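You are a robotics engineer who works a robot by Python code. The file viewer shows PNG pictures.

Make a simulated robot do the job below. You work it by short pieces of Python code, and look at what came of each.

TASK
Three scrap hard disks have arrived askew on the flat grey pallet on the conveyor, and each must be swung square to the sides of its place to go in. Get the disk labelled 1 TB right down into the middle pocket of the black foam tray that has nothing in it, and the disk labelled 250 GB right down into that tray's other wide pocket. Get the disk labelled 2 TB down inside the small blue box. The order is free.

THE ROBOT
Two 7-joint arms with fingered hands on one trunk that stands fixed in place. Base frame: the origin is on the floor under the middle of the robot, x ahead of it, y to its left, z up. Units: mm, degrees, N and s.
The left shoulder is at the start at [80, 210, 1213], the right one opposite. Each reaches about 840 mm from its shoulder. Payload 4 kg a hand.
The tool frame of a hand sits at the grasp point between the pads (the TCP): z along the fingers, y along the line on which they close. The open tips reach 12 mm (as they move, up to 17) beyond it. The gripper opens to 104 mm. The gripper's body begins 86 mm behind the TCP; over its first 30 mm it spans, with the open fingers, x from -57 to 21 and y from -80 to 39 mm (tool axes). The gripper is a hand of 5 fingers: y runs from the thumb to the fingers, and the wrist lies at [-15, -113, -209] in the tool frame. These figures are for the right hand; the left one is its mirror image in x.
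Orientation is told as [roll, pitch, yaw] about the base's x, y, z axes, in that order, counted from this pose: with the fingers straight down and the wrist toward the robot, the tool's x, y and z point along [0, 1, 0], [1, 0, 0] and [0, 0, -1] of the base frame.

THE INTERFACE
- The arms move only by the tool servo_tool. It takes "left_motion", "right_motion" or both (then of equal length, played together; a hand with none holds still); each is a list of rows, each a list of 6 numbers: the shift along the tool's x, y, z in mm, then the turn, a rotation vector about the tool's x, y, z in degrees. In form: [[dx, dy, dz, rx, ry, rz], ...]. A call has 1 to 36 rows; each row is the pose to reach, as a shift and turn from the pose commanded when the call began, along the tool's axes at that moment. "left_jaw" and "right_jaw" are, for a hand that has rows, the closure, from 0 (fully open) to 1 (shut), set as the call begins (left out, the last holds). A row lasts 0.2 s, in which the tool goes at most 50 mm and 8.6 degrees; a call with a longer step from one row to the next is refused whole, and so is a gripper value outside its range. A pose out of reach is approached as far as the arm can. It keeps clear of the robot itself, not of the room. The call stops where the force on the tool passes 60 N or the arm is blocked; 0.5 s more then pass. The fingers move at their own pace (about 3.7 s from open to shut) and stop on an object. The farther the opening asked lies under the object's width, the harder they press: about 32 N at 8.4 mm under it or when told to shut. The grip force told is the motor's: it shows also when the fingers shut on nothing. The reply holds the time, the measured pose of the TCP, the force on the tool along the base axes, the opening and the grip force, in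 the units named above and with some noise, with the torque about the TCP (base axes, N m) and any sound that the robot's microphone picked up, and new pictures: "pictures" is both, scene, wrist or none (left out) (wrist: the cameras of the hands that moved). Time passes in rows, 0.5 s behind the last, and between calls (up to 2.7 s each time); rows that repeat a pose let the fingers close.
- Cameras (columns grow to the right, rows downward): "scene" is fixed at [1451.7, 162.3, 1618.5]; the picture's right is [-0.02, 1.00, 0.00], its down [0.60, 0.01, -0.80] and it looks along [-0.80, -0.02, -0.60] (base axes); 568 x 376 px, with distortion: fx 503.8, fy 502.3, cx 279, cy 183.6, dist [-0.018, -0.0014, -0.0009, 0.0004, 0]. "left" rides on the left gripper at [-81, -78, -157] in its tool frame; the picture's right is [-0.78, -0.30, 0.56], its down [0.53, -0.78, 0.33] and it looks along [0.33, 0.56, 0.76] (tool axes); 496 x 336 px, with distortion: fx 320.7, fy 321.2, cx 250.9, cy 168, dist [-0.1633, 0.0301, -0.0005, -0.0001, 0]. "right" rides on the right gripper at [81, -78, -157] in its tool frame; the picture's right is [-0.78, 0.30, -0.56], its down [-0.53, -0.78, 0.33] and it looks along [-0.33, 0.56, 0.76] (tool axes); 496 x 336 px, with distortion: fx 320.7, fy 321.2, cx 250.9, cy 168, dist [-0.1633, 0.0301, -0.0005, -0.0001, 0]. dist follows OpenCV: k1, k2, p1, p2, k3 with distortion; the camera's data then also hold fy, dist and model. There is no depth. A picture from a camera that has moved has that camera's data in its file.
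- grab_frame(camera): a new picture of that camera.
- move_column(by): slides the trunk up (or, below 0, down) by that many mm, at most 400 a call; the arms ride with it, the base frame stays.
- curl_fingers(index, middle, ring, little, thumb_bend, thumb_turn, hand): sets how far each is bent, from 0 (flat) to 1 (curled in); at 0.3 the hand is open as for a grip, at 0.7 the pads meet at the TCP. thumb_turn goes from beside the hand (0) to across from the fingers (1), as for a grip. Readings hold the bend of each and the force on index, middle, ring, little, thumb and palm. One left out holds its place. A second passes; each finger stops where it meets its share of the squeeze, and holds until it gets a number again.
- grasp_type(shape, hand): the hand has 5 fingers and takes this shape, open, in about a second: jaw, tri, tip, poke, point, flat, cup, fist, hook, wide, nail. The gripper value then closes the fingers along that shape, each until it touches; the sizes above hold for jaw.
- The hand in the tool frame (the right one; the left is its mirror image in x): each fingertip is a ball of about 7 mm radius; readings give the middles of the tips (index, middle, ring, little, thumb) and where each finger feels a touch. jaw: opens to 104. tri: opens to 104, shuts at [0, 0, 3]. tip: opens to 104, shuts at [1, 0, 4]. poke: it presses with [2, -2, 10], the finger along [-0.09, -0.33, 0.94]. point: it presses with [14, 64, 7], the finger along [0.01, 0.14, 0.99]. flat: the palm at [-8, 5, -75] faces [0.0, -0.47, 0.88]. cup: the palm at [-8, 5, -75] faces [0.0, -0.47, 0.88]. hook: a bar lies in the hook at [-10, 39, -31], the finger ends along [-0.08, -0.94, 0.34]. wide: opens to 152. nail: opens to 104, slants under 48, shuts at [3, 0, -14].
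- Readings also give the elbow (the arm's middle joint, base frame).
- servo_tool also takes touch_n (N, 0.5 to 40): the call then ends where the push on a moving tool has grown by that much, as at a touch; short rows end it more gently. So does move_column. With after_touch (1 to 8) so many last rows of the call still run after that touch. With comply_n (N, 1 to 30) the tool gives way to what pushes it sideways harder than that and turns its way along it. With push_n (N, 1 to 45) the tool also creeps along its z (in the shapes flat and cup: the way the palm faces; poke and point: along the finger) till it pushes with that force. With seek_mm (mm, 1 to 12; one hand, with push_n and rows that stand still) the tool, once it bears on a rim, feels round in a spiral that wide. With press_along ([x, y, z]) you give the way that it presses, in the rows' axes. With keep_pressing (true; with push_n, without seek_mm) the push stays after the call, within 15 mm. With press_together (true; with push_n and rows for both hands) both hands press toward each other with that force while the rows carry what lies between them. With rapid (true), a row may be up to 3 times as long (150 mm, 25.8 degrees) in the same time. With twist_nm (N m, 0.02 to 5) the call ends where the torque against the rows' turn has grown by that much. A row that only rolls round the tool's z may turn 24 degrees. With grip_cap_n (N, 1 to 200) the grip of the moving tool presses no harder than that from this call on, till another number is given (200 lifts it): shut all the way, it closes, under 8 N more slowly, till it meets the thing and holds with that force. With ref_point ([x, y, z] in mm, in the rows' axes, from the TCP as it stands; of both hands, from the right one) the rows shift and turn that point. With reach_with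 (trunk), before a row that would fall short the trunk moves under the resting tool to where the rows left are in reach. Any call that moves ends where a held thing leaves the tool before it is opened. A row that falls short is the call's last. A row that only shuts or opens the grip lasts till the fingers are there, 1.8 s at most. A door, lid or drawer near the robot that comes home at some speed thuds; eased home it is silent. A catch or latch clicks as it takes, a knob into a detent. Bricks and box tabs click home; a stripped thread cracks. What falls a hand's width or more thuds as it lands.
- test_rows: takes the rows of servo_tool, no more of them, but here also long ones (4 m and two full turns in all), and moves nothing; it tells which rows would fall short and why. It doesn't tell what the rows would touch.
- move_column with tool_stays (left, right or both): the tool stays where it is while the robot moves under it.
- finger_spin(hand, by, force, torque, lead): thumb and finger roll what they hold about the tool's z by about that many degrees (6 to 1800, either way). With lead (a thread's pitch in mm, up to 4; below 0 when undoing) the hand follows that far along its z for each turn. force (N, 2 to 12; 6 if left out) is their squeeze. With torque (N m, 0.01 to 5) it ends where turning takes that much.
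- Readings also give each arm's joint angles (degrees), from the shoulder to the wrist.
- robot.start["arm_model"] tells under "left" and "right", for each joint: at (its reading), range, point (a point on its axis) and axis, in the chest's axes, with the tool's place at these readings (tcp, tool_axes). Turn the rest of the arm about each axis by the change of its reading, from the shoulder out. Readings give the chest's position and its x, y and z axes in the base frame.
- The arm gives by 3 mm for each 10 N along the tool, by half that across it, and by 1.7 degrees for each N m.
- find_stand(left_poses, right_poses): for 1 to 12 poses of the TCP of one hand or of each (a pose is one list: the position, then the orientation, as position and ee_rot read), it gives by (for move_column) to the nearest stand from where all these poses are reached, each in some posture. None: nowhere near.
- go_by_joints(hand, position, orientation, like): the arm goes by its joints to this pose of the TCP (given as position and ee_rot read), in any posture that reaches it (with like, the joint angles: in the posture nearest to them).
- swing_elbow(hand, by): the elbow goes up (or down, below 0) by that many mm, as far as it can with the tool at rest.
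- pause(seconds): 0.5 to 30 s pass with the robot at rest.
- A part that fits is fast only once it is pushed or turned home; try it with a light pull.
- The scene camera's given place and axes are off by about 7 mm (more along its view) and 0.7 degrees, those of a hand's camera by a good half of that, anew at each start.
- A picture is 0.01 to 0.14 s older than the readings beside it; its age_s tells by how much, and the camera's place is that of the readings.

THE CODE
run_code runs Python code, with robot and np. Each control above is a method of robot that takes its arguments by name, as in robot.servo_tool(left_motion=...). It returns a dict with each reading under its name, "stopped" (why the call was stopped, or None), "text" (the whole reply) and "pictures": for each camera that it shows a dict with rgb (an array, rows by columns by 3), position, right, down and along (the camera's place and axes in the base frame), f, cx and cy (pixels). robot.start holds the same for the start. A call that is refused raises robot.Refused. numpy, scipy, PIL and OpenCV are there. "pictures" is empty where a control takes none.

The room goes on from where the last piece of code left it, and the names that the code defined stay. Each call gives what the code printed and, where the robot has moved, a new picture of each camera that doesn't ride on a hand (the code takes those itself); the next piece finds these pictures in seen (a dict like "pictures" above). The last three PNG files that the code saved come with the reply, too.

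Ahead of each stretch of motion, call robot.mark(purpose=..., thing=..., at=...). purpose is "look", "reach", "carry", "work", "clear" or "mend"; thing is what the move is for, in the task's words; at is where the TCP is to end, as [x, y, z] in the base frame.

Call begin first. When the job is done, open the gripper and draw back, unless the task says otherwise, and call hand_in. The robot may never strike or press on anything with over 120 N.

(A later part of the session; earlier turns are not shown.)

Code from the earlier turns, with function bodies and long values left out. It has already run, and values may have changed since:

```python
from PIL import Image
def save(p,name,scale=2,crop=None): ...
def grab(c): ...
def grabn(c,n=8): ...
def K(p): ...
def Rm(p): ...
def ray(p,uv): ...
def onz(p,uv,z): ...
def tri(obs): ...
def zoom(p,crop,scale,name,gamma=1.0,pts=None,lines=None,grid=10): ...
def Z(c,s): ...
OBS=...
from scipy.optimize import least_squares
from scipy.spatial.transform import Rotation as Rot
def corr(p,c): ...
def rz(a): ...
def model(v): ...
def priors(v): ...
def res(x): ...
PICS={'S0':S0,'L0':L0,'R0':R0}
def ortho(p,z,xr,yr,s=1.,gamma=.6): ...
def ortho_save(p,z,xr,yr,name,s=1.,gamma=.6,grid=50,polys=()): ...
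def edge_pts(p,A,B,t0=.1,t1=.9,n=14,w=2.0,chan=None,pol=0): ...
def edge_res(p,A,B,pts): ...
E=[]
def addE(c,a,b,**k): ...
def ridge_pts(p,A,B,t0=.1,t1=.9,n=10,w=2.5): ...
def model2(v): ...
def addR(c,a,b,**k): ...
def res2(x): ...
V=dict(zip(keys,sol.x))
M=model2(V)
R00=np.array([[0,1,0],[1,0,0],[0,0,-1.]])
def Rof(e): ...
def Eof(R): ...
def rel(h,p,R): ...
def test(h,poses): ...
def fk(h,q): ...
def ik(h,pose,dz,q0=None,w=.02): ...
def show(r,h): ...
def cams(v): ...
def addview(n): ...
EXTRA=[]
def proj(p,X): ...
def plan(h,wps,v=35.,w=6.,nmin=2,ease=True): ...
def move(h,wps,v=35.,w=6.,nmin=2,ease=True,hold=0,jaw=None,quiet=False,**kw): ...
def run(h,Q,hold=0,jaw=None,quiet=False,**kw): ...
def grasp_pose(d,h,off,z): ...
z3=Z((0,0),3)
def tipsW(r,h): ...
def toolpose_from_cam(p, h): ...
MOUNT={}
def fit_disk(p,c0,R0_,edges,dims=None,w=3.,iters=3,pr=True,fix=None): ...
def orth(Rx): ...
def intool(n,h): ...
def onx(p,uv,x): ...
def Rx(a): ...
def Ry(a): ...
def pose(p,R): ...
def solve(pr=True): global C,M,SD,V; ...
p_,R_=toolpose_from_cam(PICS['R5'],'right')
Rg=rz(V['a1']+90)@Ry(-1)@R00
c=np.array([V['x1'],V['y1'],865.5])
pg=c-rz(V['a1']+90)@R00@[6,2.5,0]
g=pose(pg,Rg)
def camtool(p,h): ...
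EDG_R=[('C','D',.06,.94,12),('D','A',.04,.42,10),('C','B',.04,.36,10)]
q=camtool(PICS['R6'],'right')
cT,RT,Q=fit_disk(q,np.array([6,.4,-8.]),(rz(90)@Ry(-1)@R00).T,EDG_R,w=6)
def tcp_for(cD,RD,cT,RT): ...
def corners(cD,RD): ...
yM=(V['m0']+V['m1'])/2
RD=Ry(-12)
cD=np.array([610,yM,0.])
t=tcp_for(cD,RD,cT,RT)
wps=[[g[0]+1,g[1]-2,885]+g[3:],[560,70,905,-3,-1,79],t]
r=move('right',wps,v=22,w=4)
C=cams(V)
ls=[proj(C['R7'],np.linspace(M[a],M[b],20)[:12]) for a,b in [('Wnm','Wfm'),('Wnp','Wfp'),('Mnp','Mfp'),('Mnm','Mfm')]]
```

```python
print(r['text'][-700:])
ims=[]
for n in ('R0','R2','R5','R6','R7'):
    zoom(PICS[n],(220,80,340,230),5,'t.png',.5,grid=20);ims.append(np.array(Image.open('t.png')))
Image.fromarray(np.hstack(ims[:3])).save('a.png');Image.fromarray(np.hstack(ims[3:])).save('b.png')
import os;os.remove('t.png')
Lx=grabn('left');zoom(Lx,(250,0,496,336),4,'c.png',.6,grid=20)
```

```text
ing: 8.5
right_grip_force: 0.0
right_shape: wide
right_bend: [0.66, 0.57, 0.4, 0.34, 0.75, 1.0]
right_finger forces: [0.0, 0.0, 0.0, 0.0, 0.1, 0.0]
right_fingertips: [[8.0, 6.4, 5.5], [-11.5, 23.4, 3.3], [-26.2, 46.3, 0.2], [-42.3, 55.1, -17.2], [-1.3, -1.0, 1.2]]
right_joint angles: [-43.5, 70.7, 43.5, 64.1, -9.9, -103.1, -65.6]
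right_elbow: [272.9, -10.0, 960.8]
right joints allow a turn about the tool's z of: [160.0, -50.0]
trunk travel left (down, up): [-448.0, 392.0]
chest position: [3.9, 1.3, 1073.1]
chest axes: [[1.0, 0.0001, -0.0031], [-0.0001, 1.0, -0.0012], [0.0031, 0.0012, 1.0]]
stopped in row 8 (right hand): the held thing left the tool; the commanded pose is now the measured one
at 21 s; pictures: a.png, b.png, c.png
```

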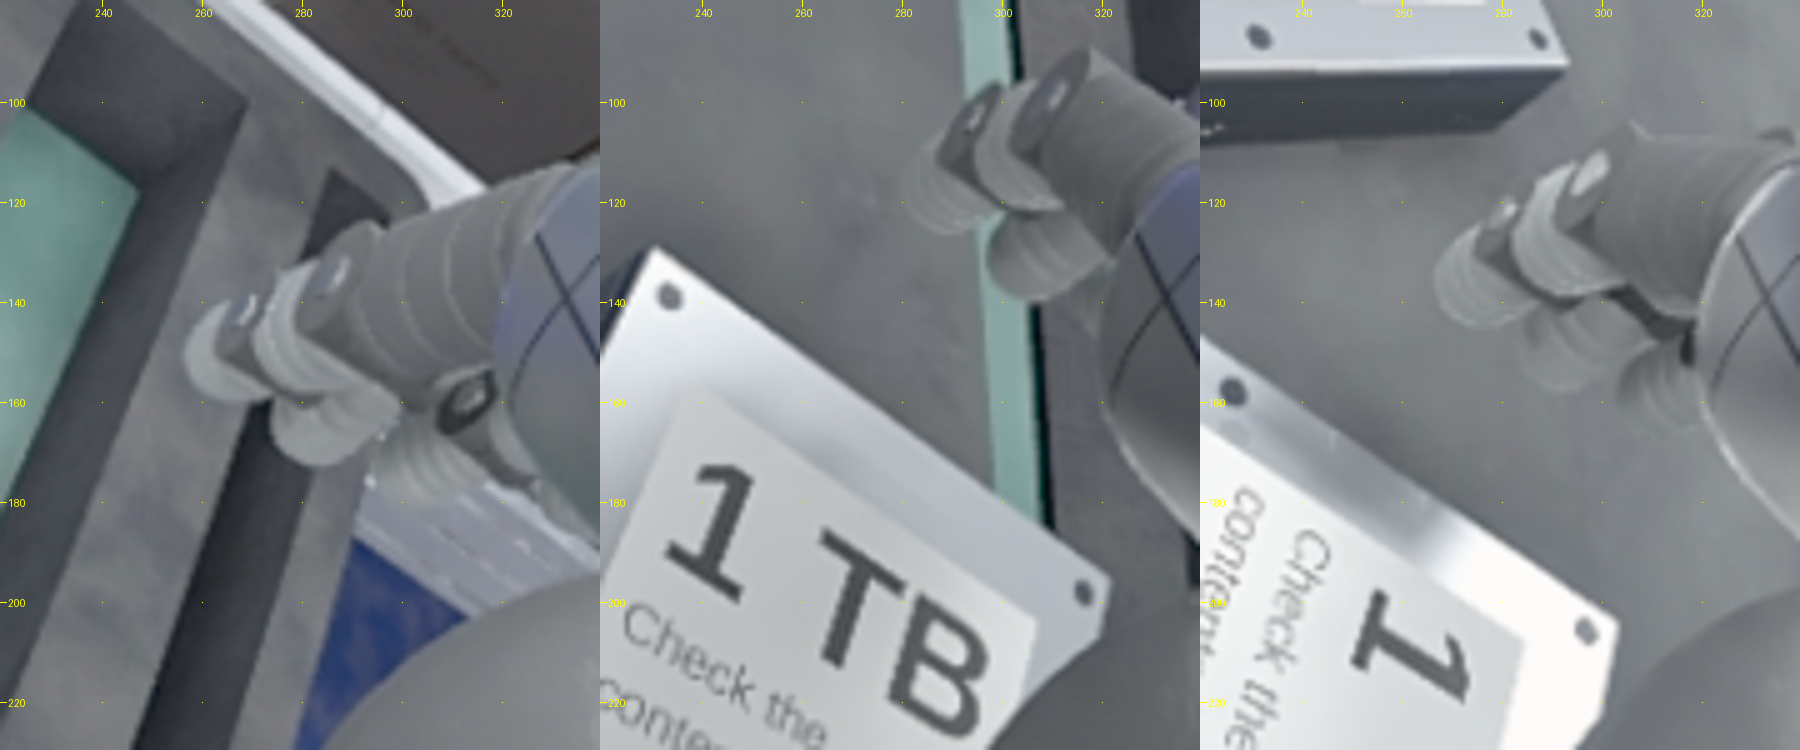

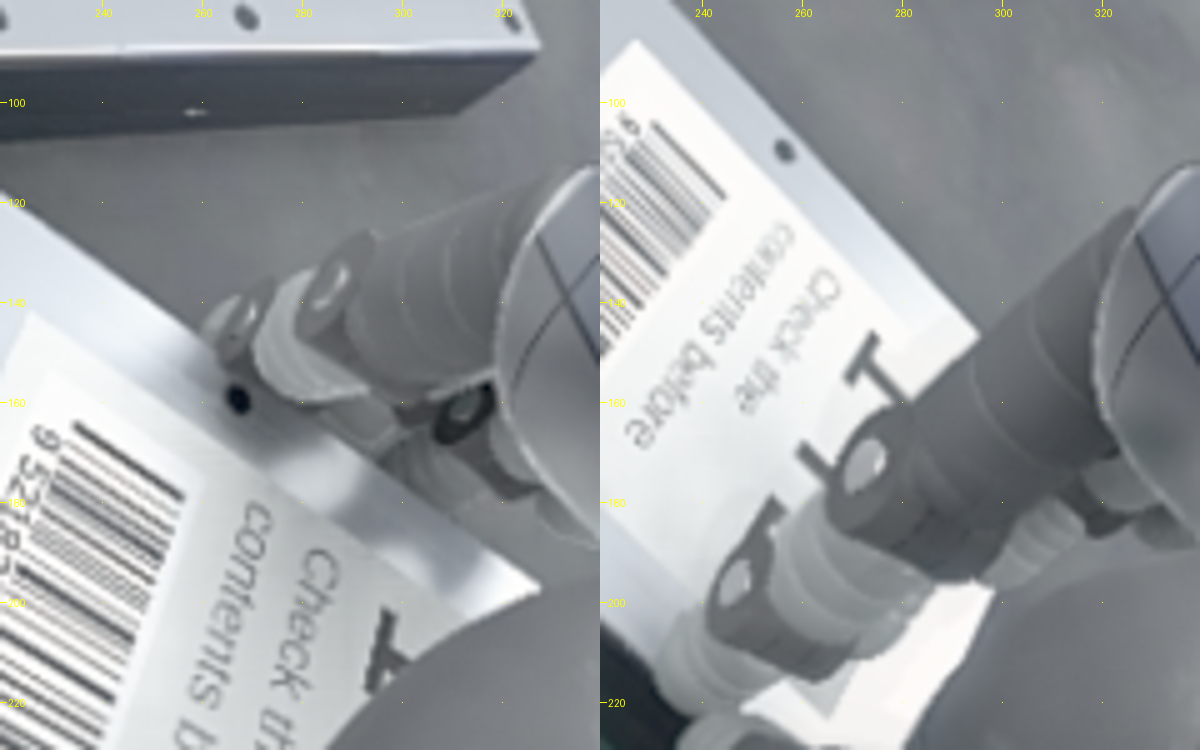

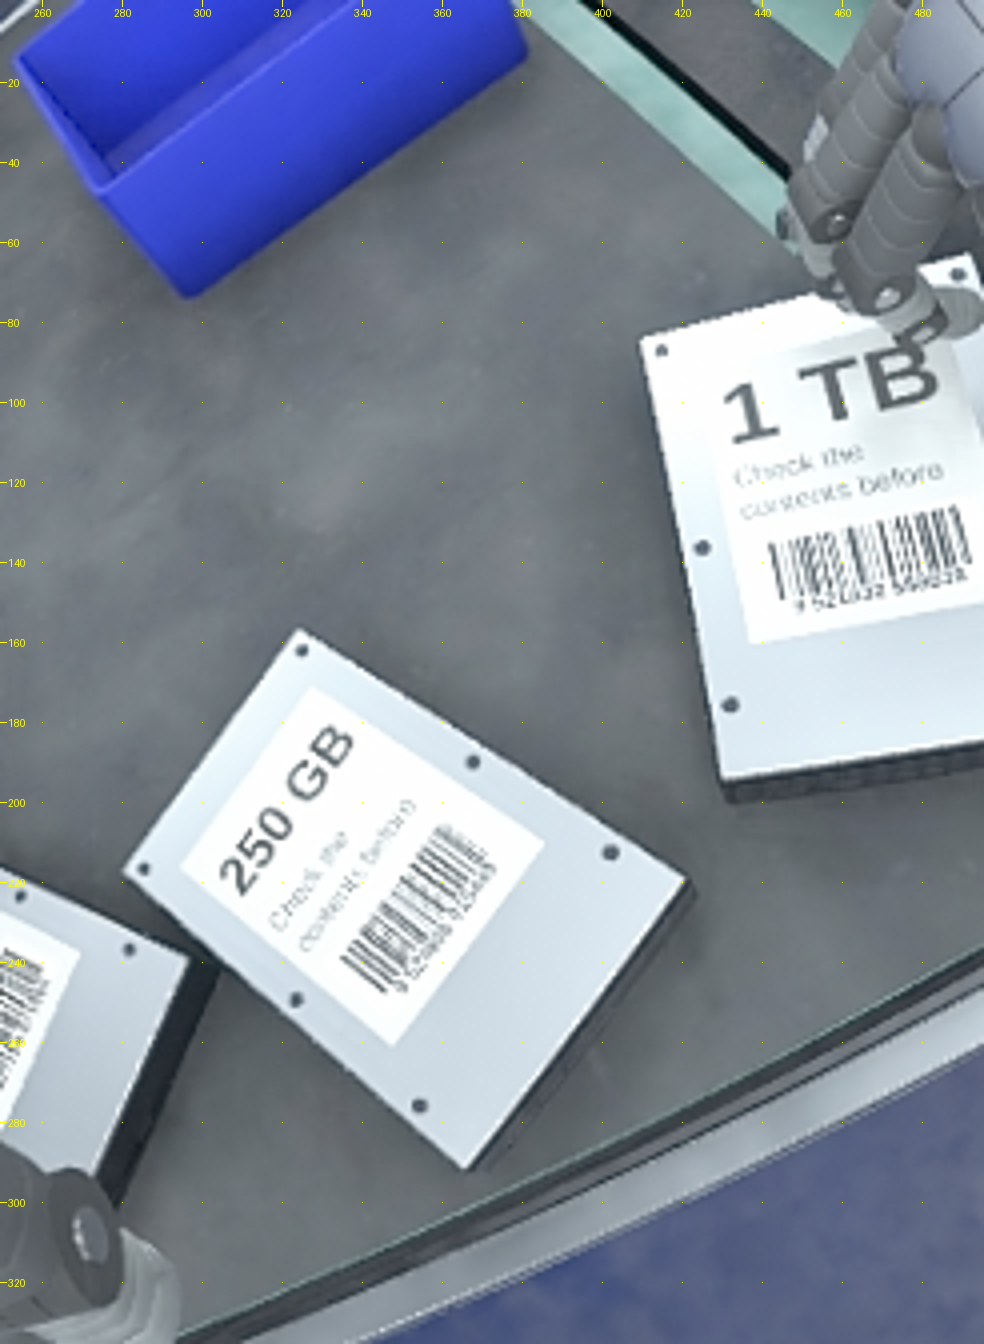

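```python
q=camtool(PICS['R6'],'right')
D={'R2':((309.5,99),(294,103.5),(82.5,-14),(231,329),(-84.3,-15)),'R5':((297,114.5),(280,122.5),(70.1,-4.1),(232,333),(-71.5,-4.4)),'R0':((286,134.5),(268,142),(58.8,3),(225,302.5),(-59.5,1.8)),'R7':((272,172.3),(246.5,195.8),(6.4,5.5),(246,239),(-1,1.2))}
for x in (13,14,15,16):
    print('x',x)
    for n,(a,b,t_,ip,tt) in D.items():
        A=onx(q,a,x)[1:];B=onx(q,b,x)[1:];T=np.array(t_);I=onx(q,ip,x-5)[1:];TT=np.array(tt)
        ang=lambda d:round(float(np.degrees(np.arctan2(d[0],d[1]))))
        print(n,'PIP',A,'DIP',B,'len',np.array([np.linalg.norm(B-A),np.linalg.norm(T-B)]),'ang',ang(B-A),ang(T-B),'| IP',I,round(np.linalg.norm(TT-I),1),-ang(TT-I))
ims=[]
for n in ('R0','R2','R5'):
    zoom(PICS[n],(190,240,340,336),4,'t.png',.5,grid=20);ims.append(np.array(Image.open('t.png')))
os.remove('t.png');Image.fromarray(np.hstack(ims)).save('a.png')
zoom(grabn('scene'),(190,100,340,240),8,'b.png',.6,grid=20)
```

```text
x 13
R2 PIP [ 71.8 -44.6] DIP [ 80.4 -26.8] len [19.7 13. ] ang 26 9 | IP [-66.2 -27.8] 22.2 55
R5 PIP [ 63.7 -35.1] DIP [ 68.4 -15.9] len [19.8 12. ] ang 14 8 | IP [-67.9 -29.7] 25.6 8
R0 PIP [ 49.3 -29.3] DIP [54.1 -8.3] len [21.5 12.3] ang 13 22 | IP [-53.7 -14.1] 16.9 20
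R7 PIP [ 20.2 -27.1] DIP [10.9 -5.4] len [23.6 11.8] ang -23 -22 | IP [-17.6 -13.4] 22.1 -49
x 14
R2 PIP [ 69.7 -46.2] DIP [ 78.1 -28.6] len [19.4 15.3] ang 26 17 | IP [-66.4 -29.5] 23.0 51
R5 PIP [ 61.6 -36.9] DIP [ 66.3 -17.9] len [19.5 14.3] ang 14 15 | IP [-68.1 -31.4] 27.3 7
R0 PIP [ 47.4 -31.1] DIP [ 52.2 -10.5] len [21.2 15. ] ang 13 26 | IP [-54.1 -16. ] 18.6 17
R7 PIP [ 18.8 -29. ] DIP [ 9.6 -7.6] len [23.3 13.4] ang -23 -14 | IP [-18.5 -15.3] 24.0 -47
x 15
R2 PIP [ 67.6 -47.8] DIP [ 75.9 -30.5] len [19.2 17.8] ang 26 22 | IP [-66.7 -31.3] 24.0 47
R5 PIP [ 59.6 -38.6] DIP [ 64.2 -19.9] len [19.2 16.9] ang 14 20 | IP [-68.3 -33.1] 28.9 6
R0 PIP [ 45.6 -32.9] DIP [ 50.3 -12.6] len [20.9 17.7] ang 13 29 | IP [-54.5 -17.9] 20.3 14
R7 PIP [ 17.4 -30.8] DIP [ 8.3 -9.7] len [23.  15.3] ang -23 -7 | IP [-19.3 -17.2] 26.0 -45
x 16
R2 PIP [ 65.4 -49.4] DIP [ 73.6 -32.3] len [18.9 20.4] ang 26 26 | IP [-66.9 -33. ] 25.0 44
R5 PIP [ 57.6 -40.3] DIP [ 62.1 -21.9] len [18.9 19.5] ang 14 24 | IP [-68.5 -34.8] 30.6 6
R0 PIP [ 43.8 -34.7] DIP [ 48.4 -14.7] len [20.6 20.5] ang 13 30 | IP [-54.9 -19.8] 22.1 12
R7 PIP [ 15.9 -32.7] DIP [  7.  -11.9] len [22.7 17.4] ang -23 -2 | IP [-20.2 -19.1] 27.9 -43
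at 21 s; pictures: a.png, b.png
```

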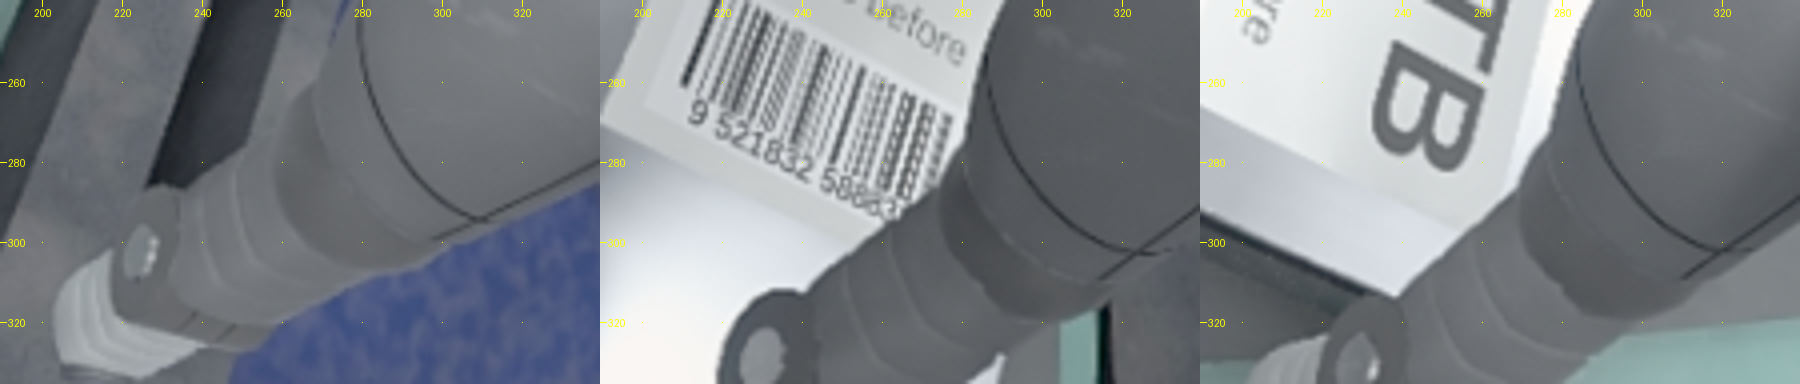

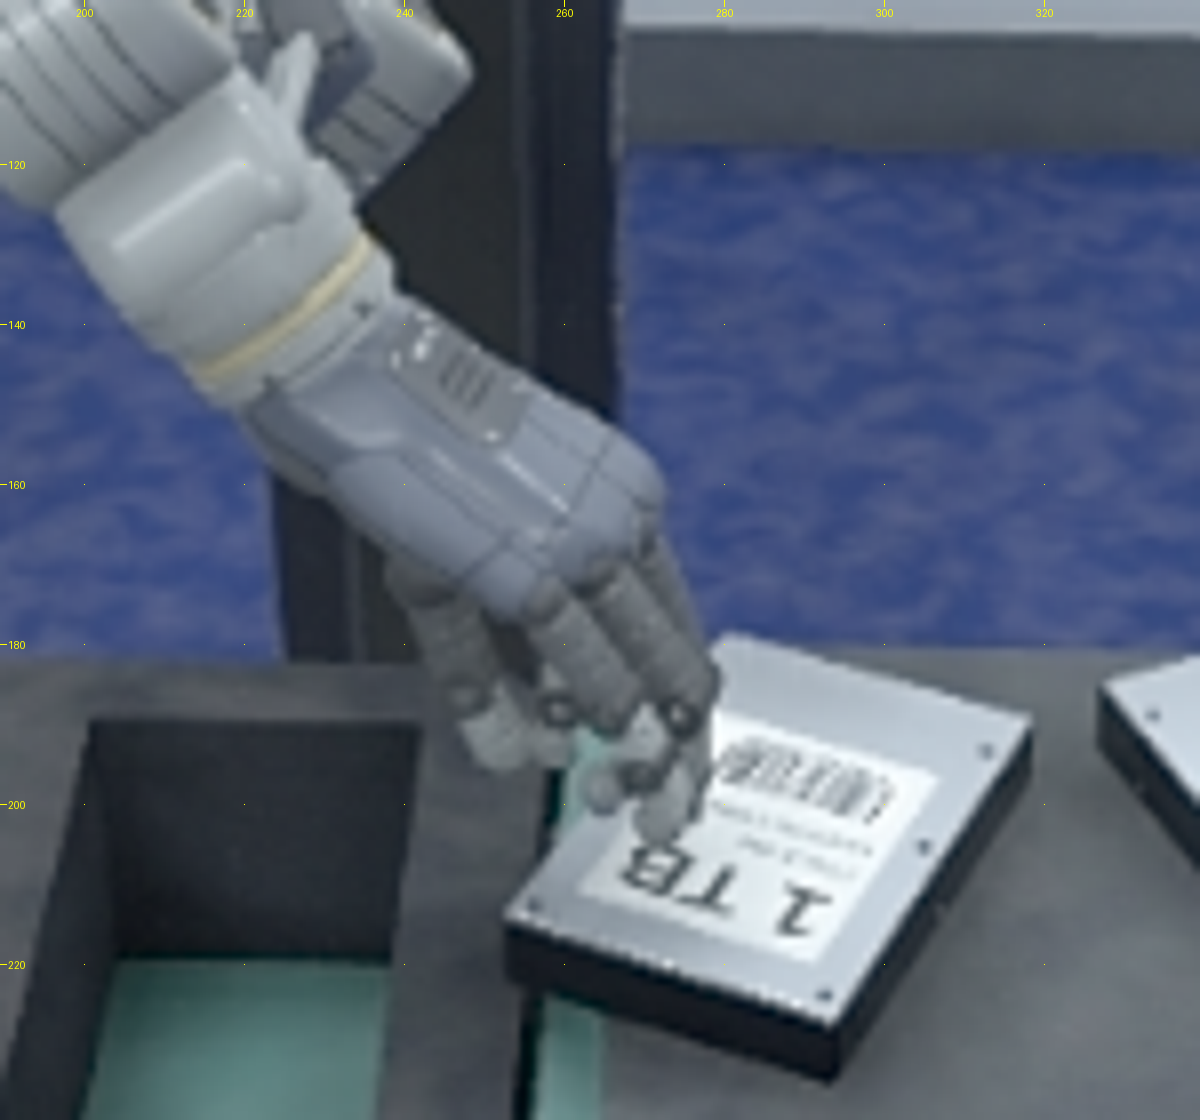

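```python
PICS['L3']=Lx;addview('L3');C=cams(V)
lz=Z((250,0),4)
A_,B_,D_=[onz(C['L3'],lz(*u),V['zt']) for u in ((639,339),(971,254),(722,781))]
c1=(B_+D_)/2;a1=np.degrees(np.arctan2(*(A_-D_)[1::-1]));print(c1,a1)
c1,R1d,_=fit_disk(C['L3'],c1,rz(a1),[('A','B',.05,.4,6),('D','A',.05,.95,14),('D','C',.05,.6,8)],fix=[5,5,.1,.1,.1,3])
a1=Rot.from_matrix(R1d).as_euler('xyz',degrees=True)[2]
def gp(c,yaw,xc,z,beta=10,gap=2.5):
    # finger tips (82.5,-14) sit gap off the far face
    yf=82.5*np.cos(np.radians(beta))+14*np.sin(np.radians(beta))
    return pose(np.array([c[0],c[1],z])-rz(yaw)@R00@[xc,yf-7-gap-50.8,0],rz(yaw)@Ry(beta)@R00)
g=gp(c1,a1+90,-4,863.5);print(g)
robot.mark(purpose='mend',thing='disk labelled 1 TB',at=g[:3])
r=robot.grasp_type(shape='wide',hand='right')
r=move('right',[[g[0],g[1],892]+g[3:]],v=15,w=3)
r=robot.curl_fingers(thumb_bend=.36,hand='right');show(r,'right')
PICS['R8']=grabn('right',12);addview('R8');C=cams(V)
zoom(PICS['R8'],(0,0,496,336),3,'a.png',.6,grid=20)
zoom(grabn('scene'),(190,100,340,240),8,'b.png',.6,grid=20)
```

```text
[548.4 159.2 874.1] -23.594871180559405
centre [548.8 159.3 874.1] euler [0.06, -0.18, -23.64] sd [0.09, 0.07, 0.11, 0.1, 0.13, 0.09]
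[('AB', 6, 0.07), ('DA', 14, 0.08), ('DC', 8, 0.07)]
[535.7166457806878, 139.4386232112809, 863.5, 0.0, 10.000000000000014, 66.36005332652337]
stopped: None t 24.2
  position [535.8, 139.7, 890.0]
  ee_rot [-0.1, 9.9, 66.5]
  wrist_force [-0.6, -0.6, -0.3]
  wrist_torque [0.0, 0.01, 0.01]
  opening 151.8
  grip_force 0.1
  bend [0.14, 0.16, 0.13, 0.0, 0.0, 1.0]
  finger forces [0.0, 0.1, 0.0, 0.0, 0.0, 0.1]
  fingertips [[6.0, 81.2, -14.4], [-11.1, 83.1, -13.6], [-27.5, 84.1, -17.1], [-45.7, 77.9, -37.8], [0.0, -83.4, -15.1]]
  joint angles [-48.5, 73.3, 38.3, 54.3, -20.2, -98.0, -45.7]
  elbow [257.3, 9.6, 971.7]
  right joints allow a turn about the tool's z of [110.0, -40.0]
stopped: None t 25.2
  position [535.9, 139.4, 890.0]
  ee_rot [-0.1, 9.8, 66.6]
  wrist_force [0.3, -0.3, 0.7]
  wrist_torque [-0.02, 0.01, 0.0]
  opening 119.9
  grip_force 0.0
  bend [0.14, 0.16, 0.13, 0.0, 0.19, 1.0]
  finger forces [0.1, 0.0, 0.0, 0.1, 0.0, 0.0]
  fingertips [[6.0, 81.2, -14.4], [-11.1, 83.1, -13.6], [-27.5, 84.1, -17.1], [-45.7, 77.9, -37.8], [-15.5, -49.7, 1.4]]
  joint angles [-48.5, 73.3, 38.3, 54.4, -20.1, -98.0, -45.8]
  elbow [257.6, 10.2, 968.7]
  left_mean force [0.28, 0.04, 0.27]
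  right_mean force [0.24, -0.01, -0.08]
at 25 s; pictures: scene, a.png, b.png
```

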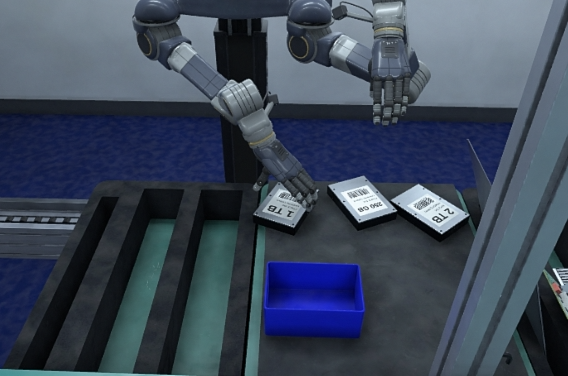

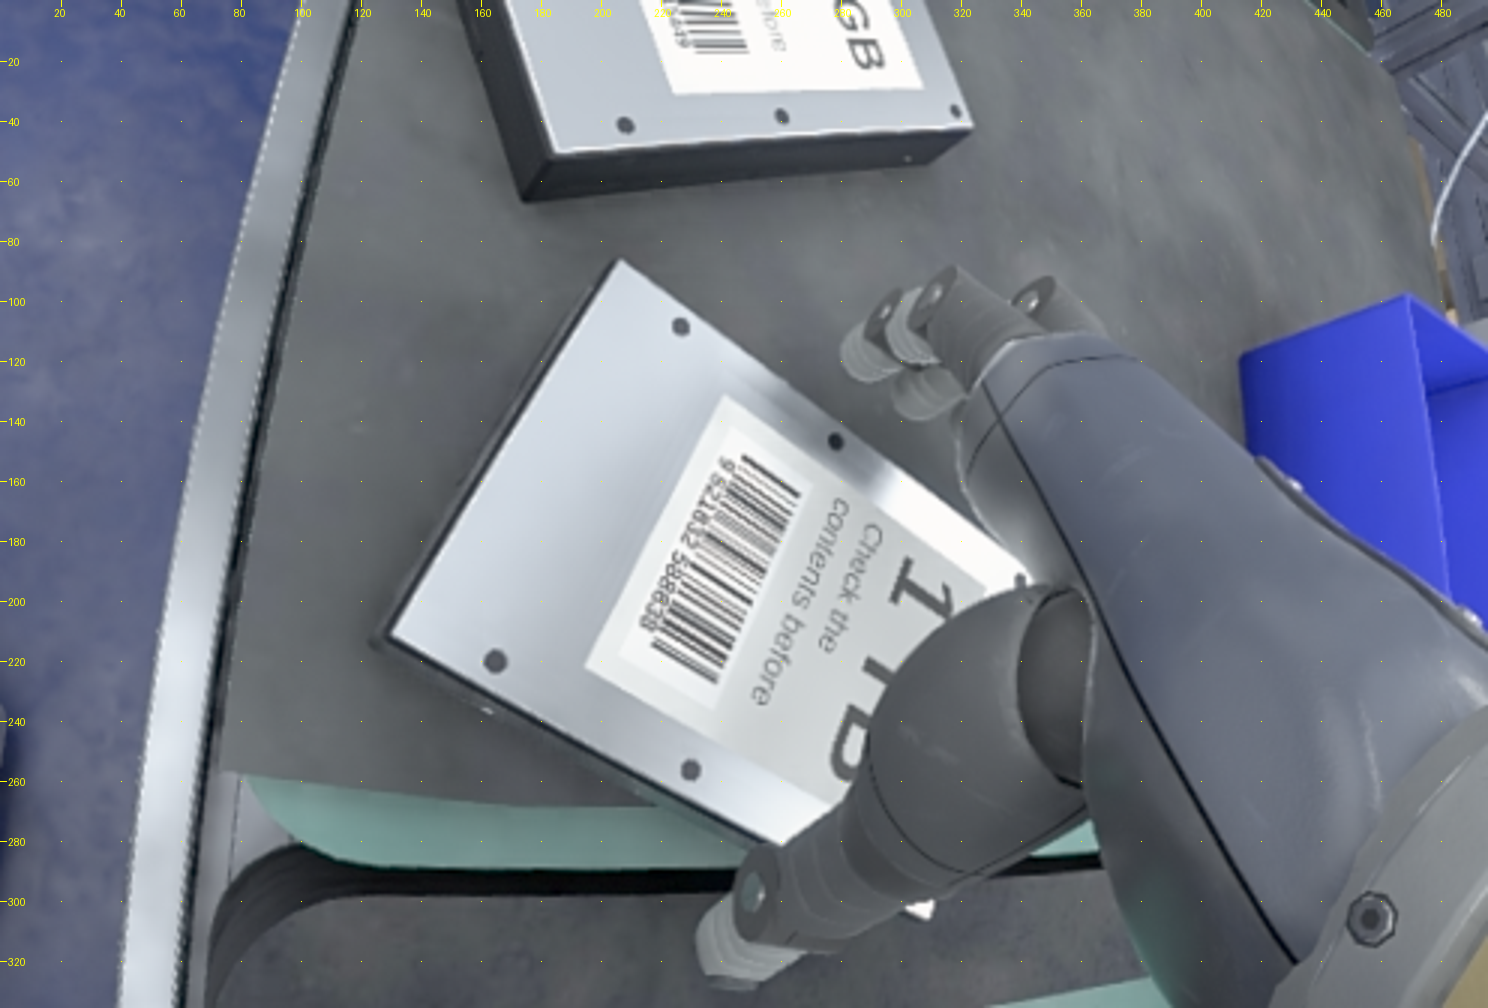

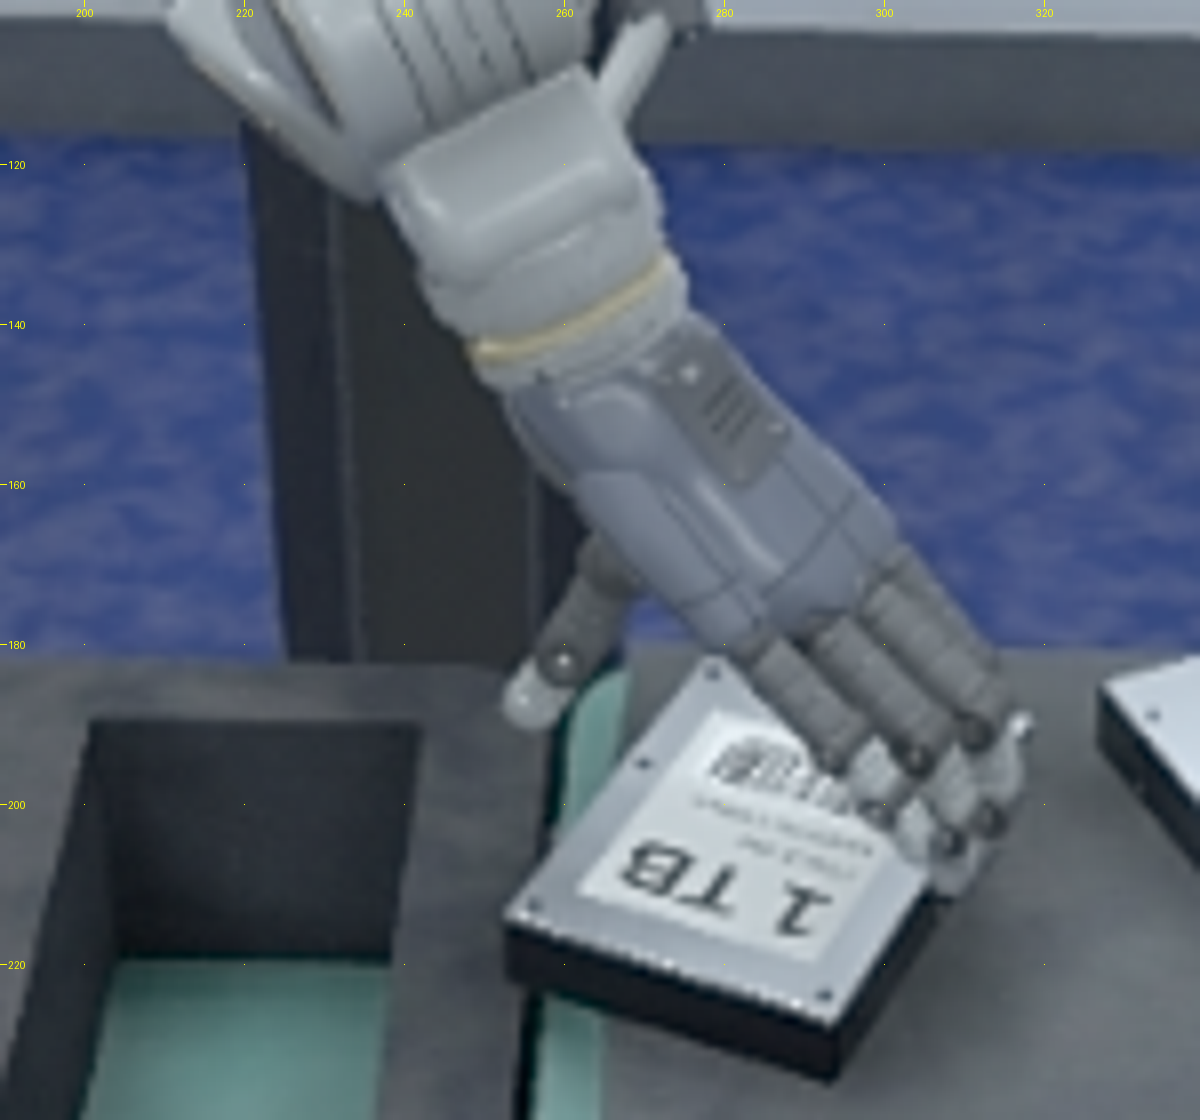

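```python
g=gp(c1,a1+90,-13,861.5,beta=8.5,gap=3);print(g)
robot.mark(purpose='mend',thing='disk labelled 1 TB',at=g[:3])
r=move('right',[[g[0],g[1],882]+g[3:],g],v=6,touch_n=5)
if not r['stopped']:
    r=robot.curl_fingers(thumb_bend=.75,hand='right');show(r,'right')
PICS['R9']=grabn('right',12);addview('R9');C=cams(V)
zoom(PICS['R9'],(0,0,496,336),3,'a.png',.6,grid=20)
zoom(grabn('scene'),(190,100,340,240),8,'b.png',.6,grid=20)
```

```text
[527.6782330918554, 143.51890597872668, 861.5, -6.3611093629270335e-15, 8.500000000000005, 66.36005332652337]
stopped: None t 27.2
  position [528.0, 144.1, 861.9]
  ee_rot [0.1, 8.4, 66.5]
  wrist_force [-0.2, 0.4, 0.1]
  wrist_torque [-0.02, 0.0, -0.03]
  opening 119.8
  grip_force 0.2
  bend [0.14, 0.16, 0.13, 0.0, 0.32, 1.0]
  finger forces [0.0, 0.0, 0.1, 0.1, 0.0, 0.0]
  fingertips [[6.0, 81.2, -14.4], [-11.1, 83.1, -13.6], [-27.5, 84.1, -17.1], [-45.7, 77.9, -37.8], [-16.1, -49.5, 1.0]]
  joint angles [-50.2, 68.5, 39.4, 57.8, -17.9, -95.5, -46.5]
  elbow [243.3, 9.3, 950.8]
  right joints allow a turn about the tool's z of [120.0, -50.0]
stopped: None t 28.3
  position [528.2, 141.4, 861.2]
  ee_rot [0.1, 8.6, 66.3]
  wrist_force [-0.5, -2.8, 0.3]
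  wrist_torque [-0.16, 0.04, -0.06]
  opening 101.2
  grip_force 16.4
  bend [0.09, 0.13, 0.1, 0.0, 0.0, 1.0]
  finger forces [7.4, 3.7, 4.0, 0.0, 18.6, 0.1]
  fingertips [[5.7, 87.6, -19.2], [-11.0, 86.7, -14.9], [-28.2, 87.3, -19.6], [-45.7, 77.9, -37.8], [-11.4, -23.3, 4.2]]
  joint angles [-50.2, 68.5, 39.4, 57.9, -18.1, -95.6, -46.3]
  elbow [243.3, 9.3, 950.8]
  left_mean force [-0.18, 0.17, -0.1]
  right_mean force [-0.67, -1.7, 0.66]
  right_touch [[7.0, 80.2, -26.3], [-10.9, 82.7, -14.4], [-28.0, 80.3, -25.4], None, [-11.3, -20.1, -8.8]]
at 28 s; pictures: scene, a.png, b.png
```

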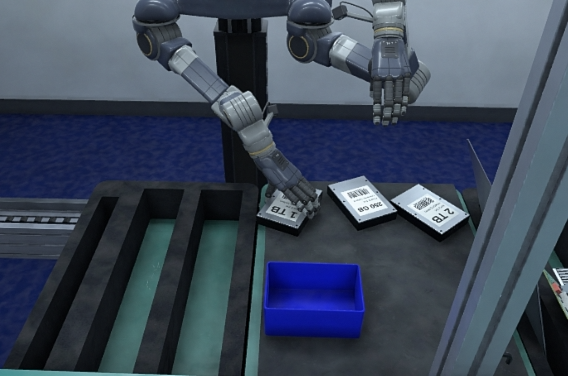

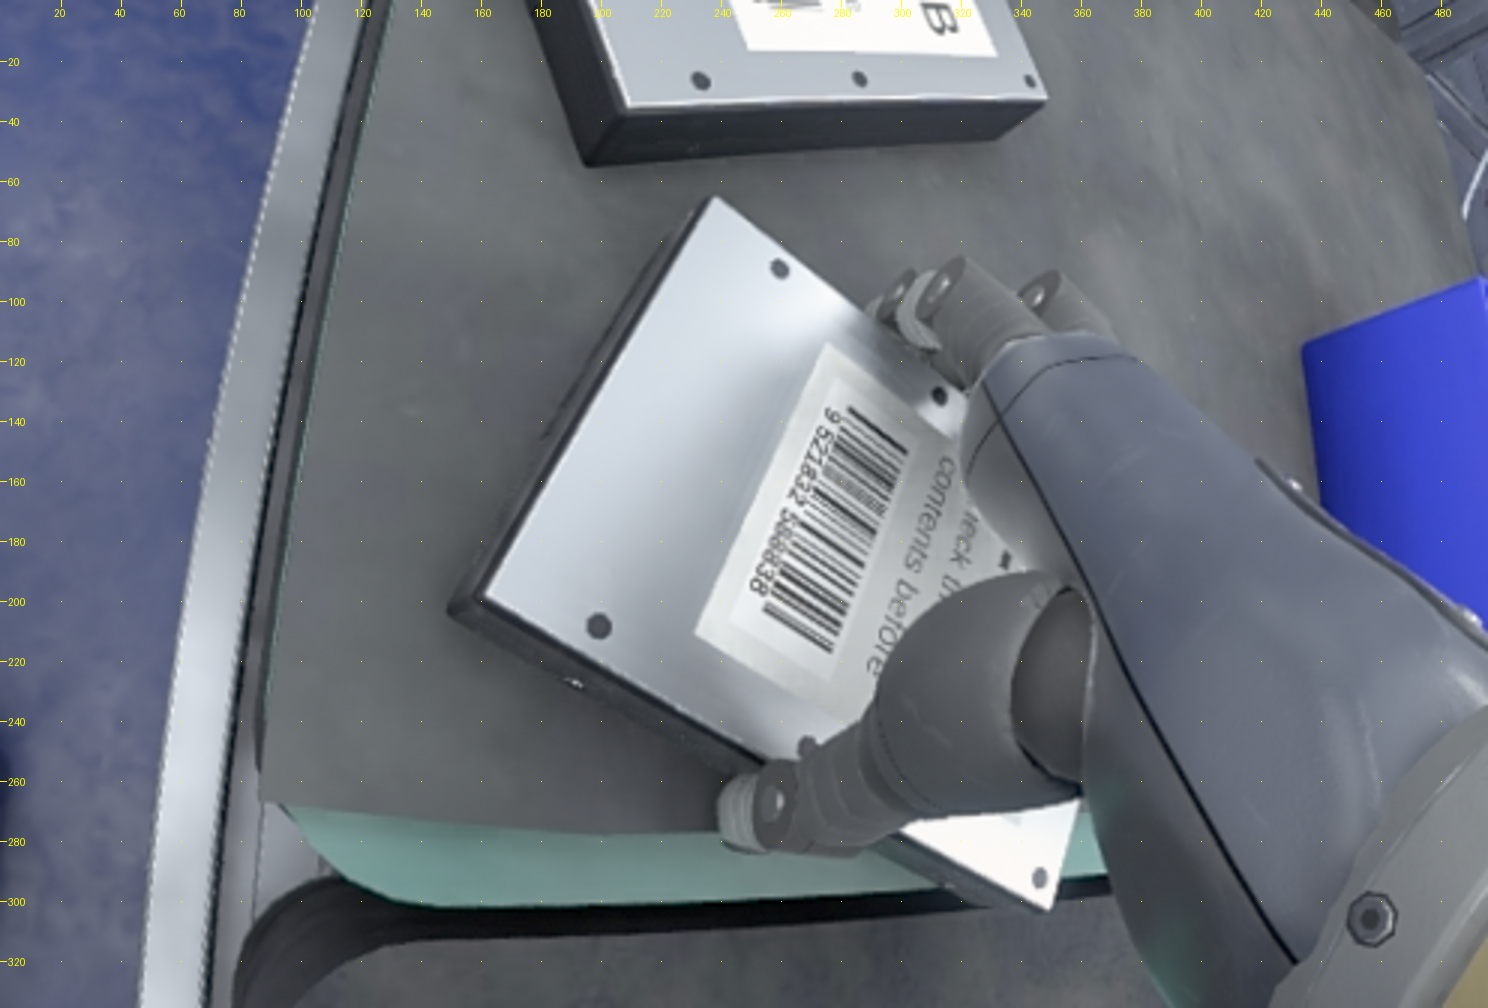

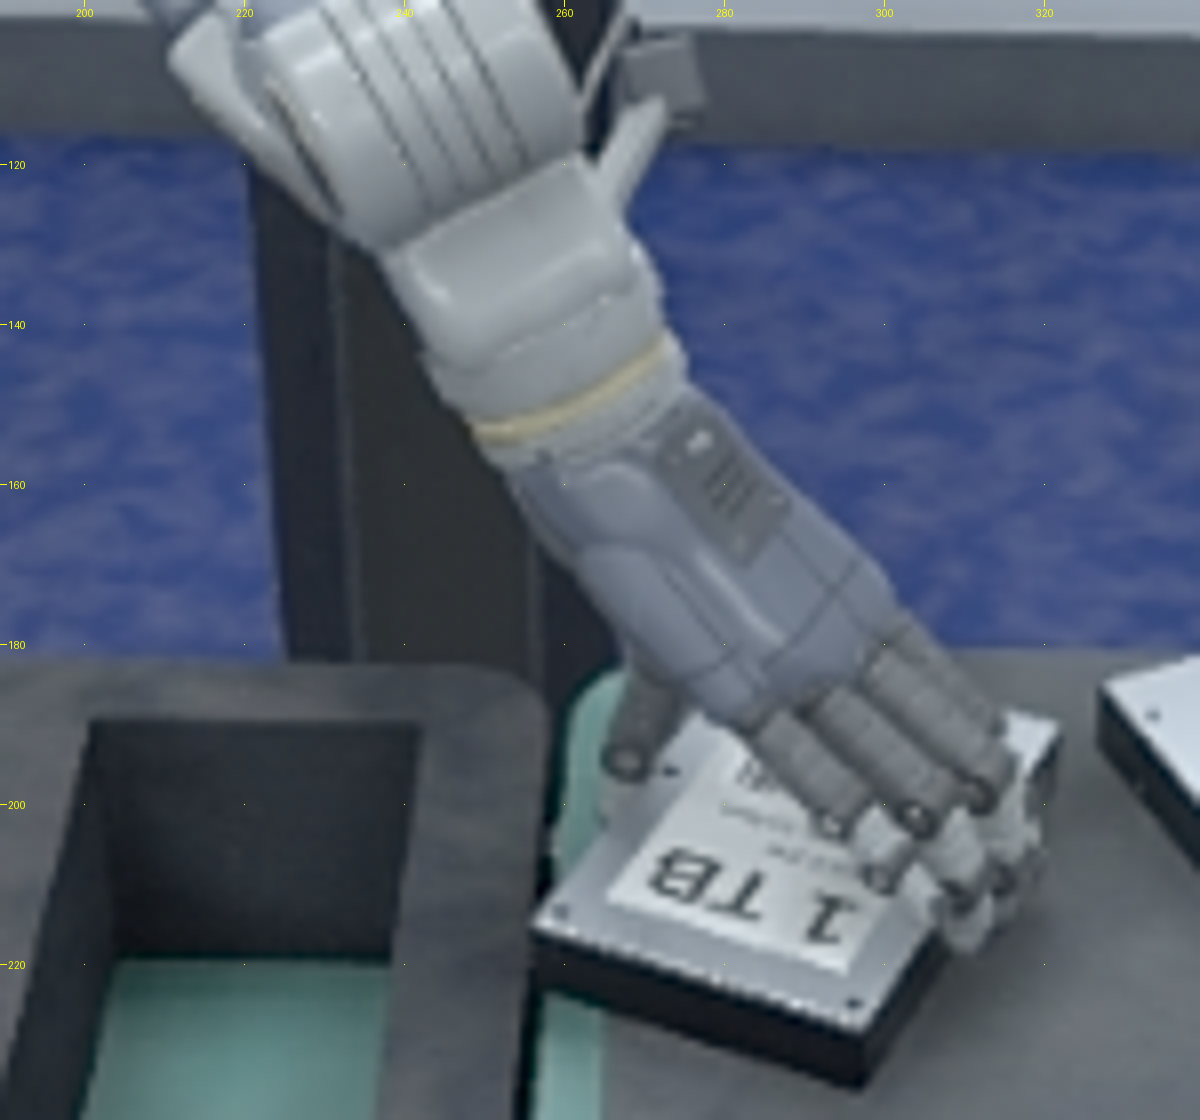

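```python
r=robot.curl_fingers(index=.95,middle=.95,ring=.95,hand='right');show(r,'right')
zoom(grabn('right'),(0,0,496,336),3,'a.png',.6,grid=20)
zoom(grabn('scene'),(230,150,340,240),10,'b.png',.6,grid=20)
zoom(grabn('left'),(350,40,496,200),7,'c.png',.6,grid=20)
```

```text
stopped: None t 29.2
  position [528.8, 142.4, 862.9]
  ee_rot [0.1, 7.9, 66.3]
  wrist_force [-0.9, -3.6, 3.0]
  wrist_torque [0.23, -0.11, 0.01]
  opening 103.9
  grip_force 18.5
  bend [0.06, 0.13, 0.09, 0.0, 0.0, 1.0]
  finger forces [7.5, 2.7, 5.6, 0.1, 20.7, 0.0]
  fingertips [[7.3, 90.1, -17.8], [-11.3, 87.6, -10.3], [-27.9, 88.2, -16.9], [-45.7, 77.9, -37.8], [-13.0, -25.1, 3.8]]
  joint angles [-50.2, 68.4, 39.6, 58.4, -17.7, -95.4, -46.7]
  elbow [243.3, 9.3, 950.8]
  left_mean force [-0.17, 0.05, 0.11]
  right_mean force [-1.34, -3.79, 2.8]
  right_touch [[8.4, 81.0, -23.3], [-10.4, 83.1, -11.9], [-28.2, 80.7, -24.0], None, [-11.1, -18.7, -9.6]]
at 29 s; pictures: scene, a.png, b.png, c.png
```

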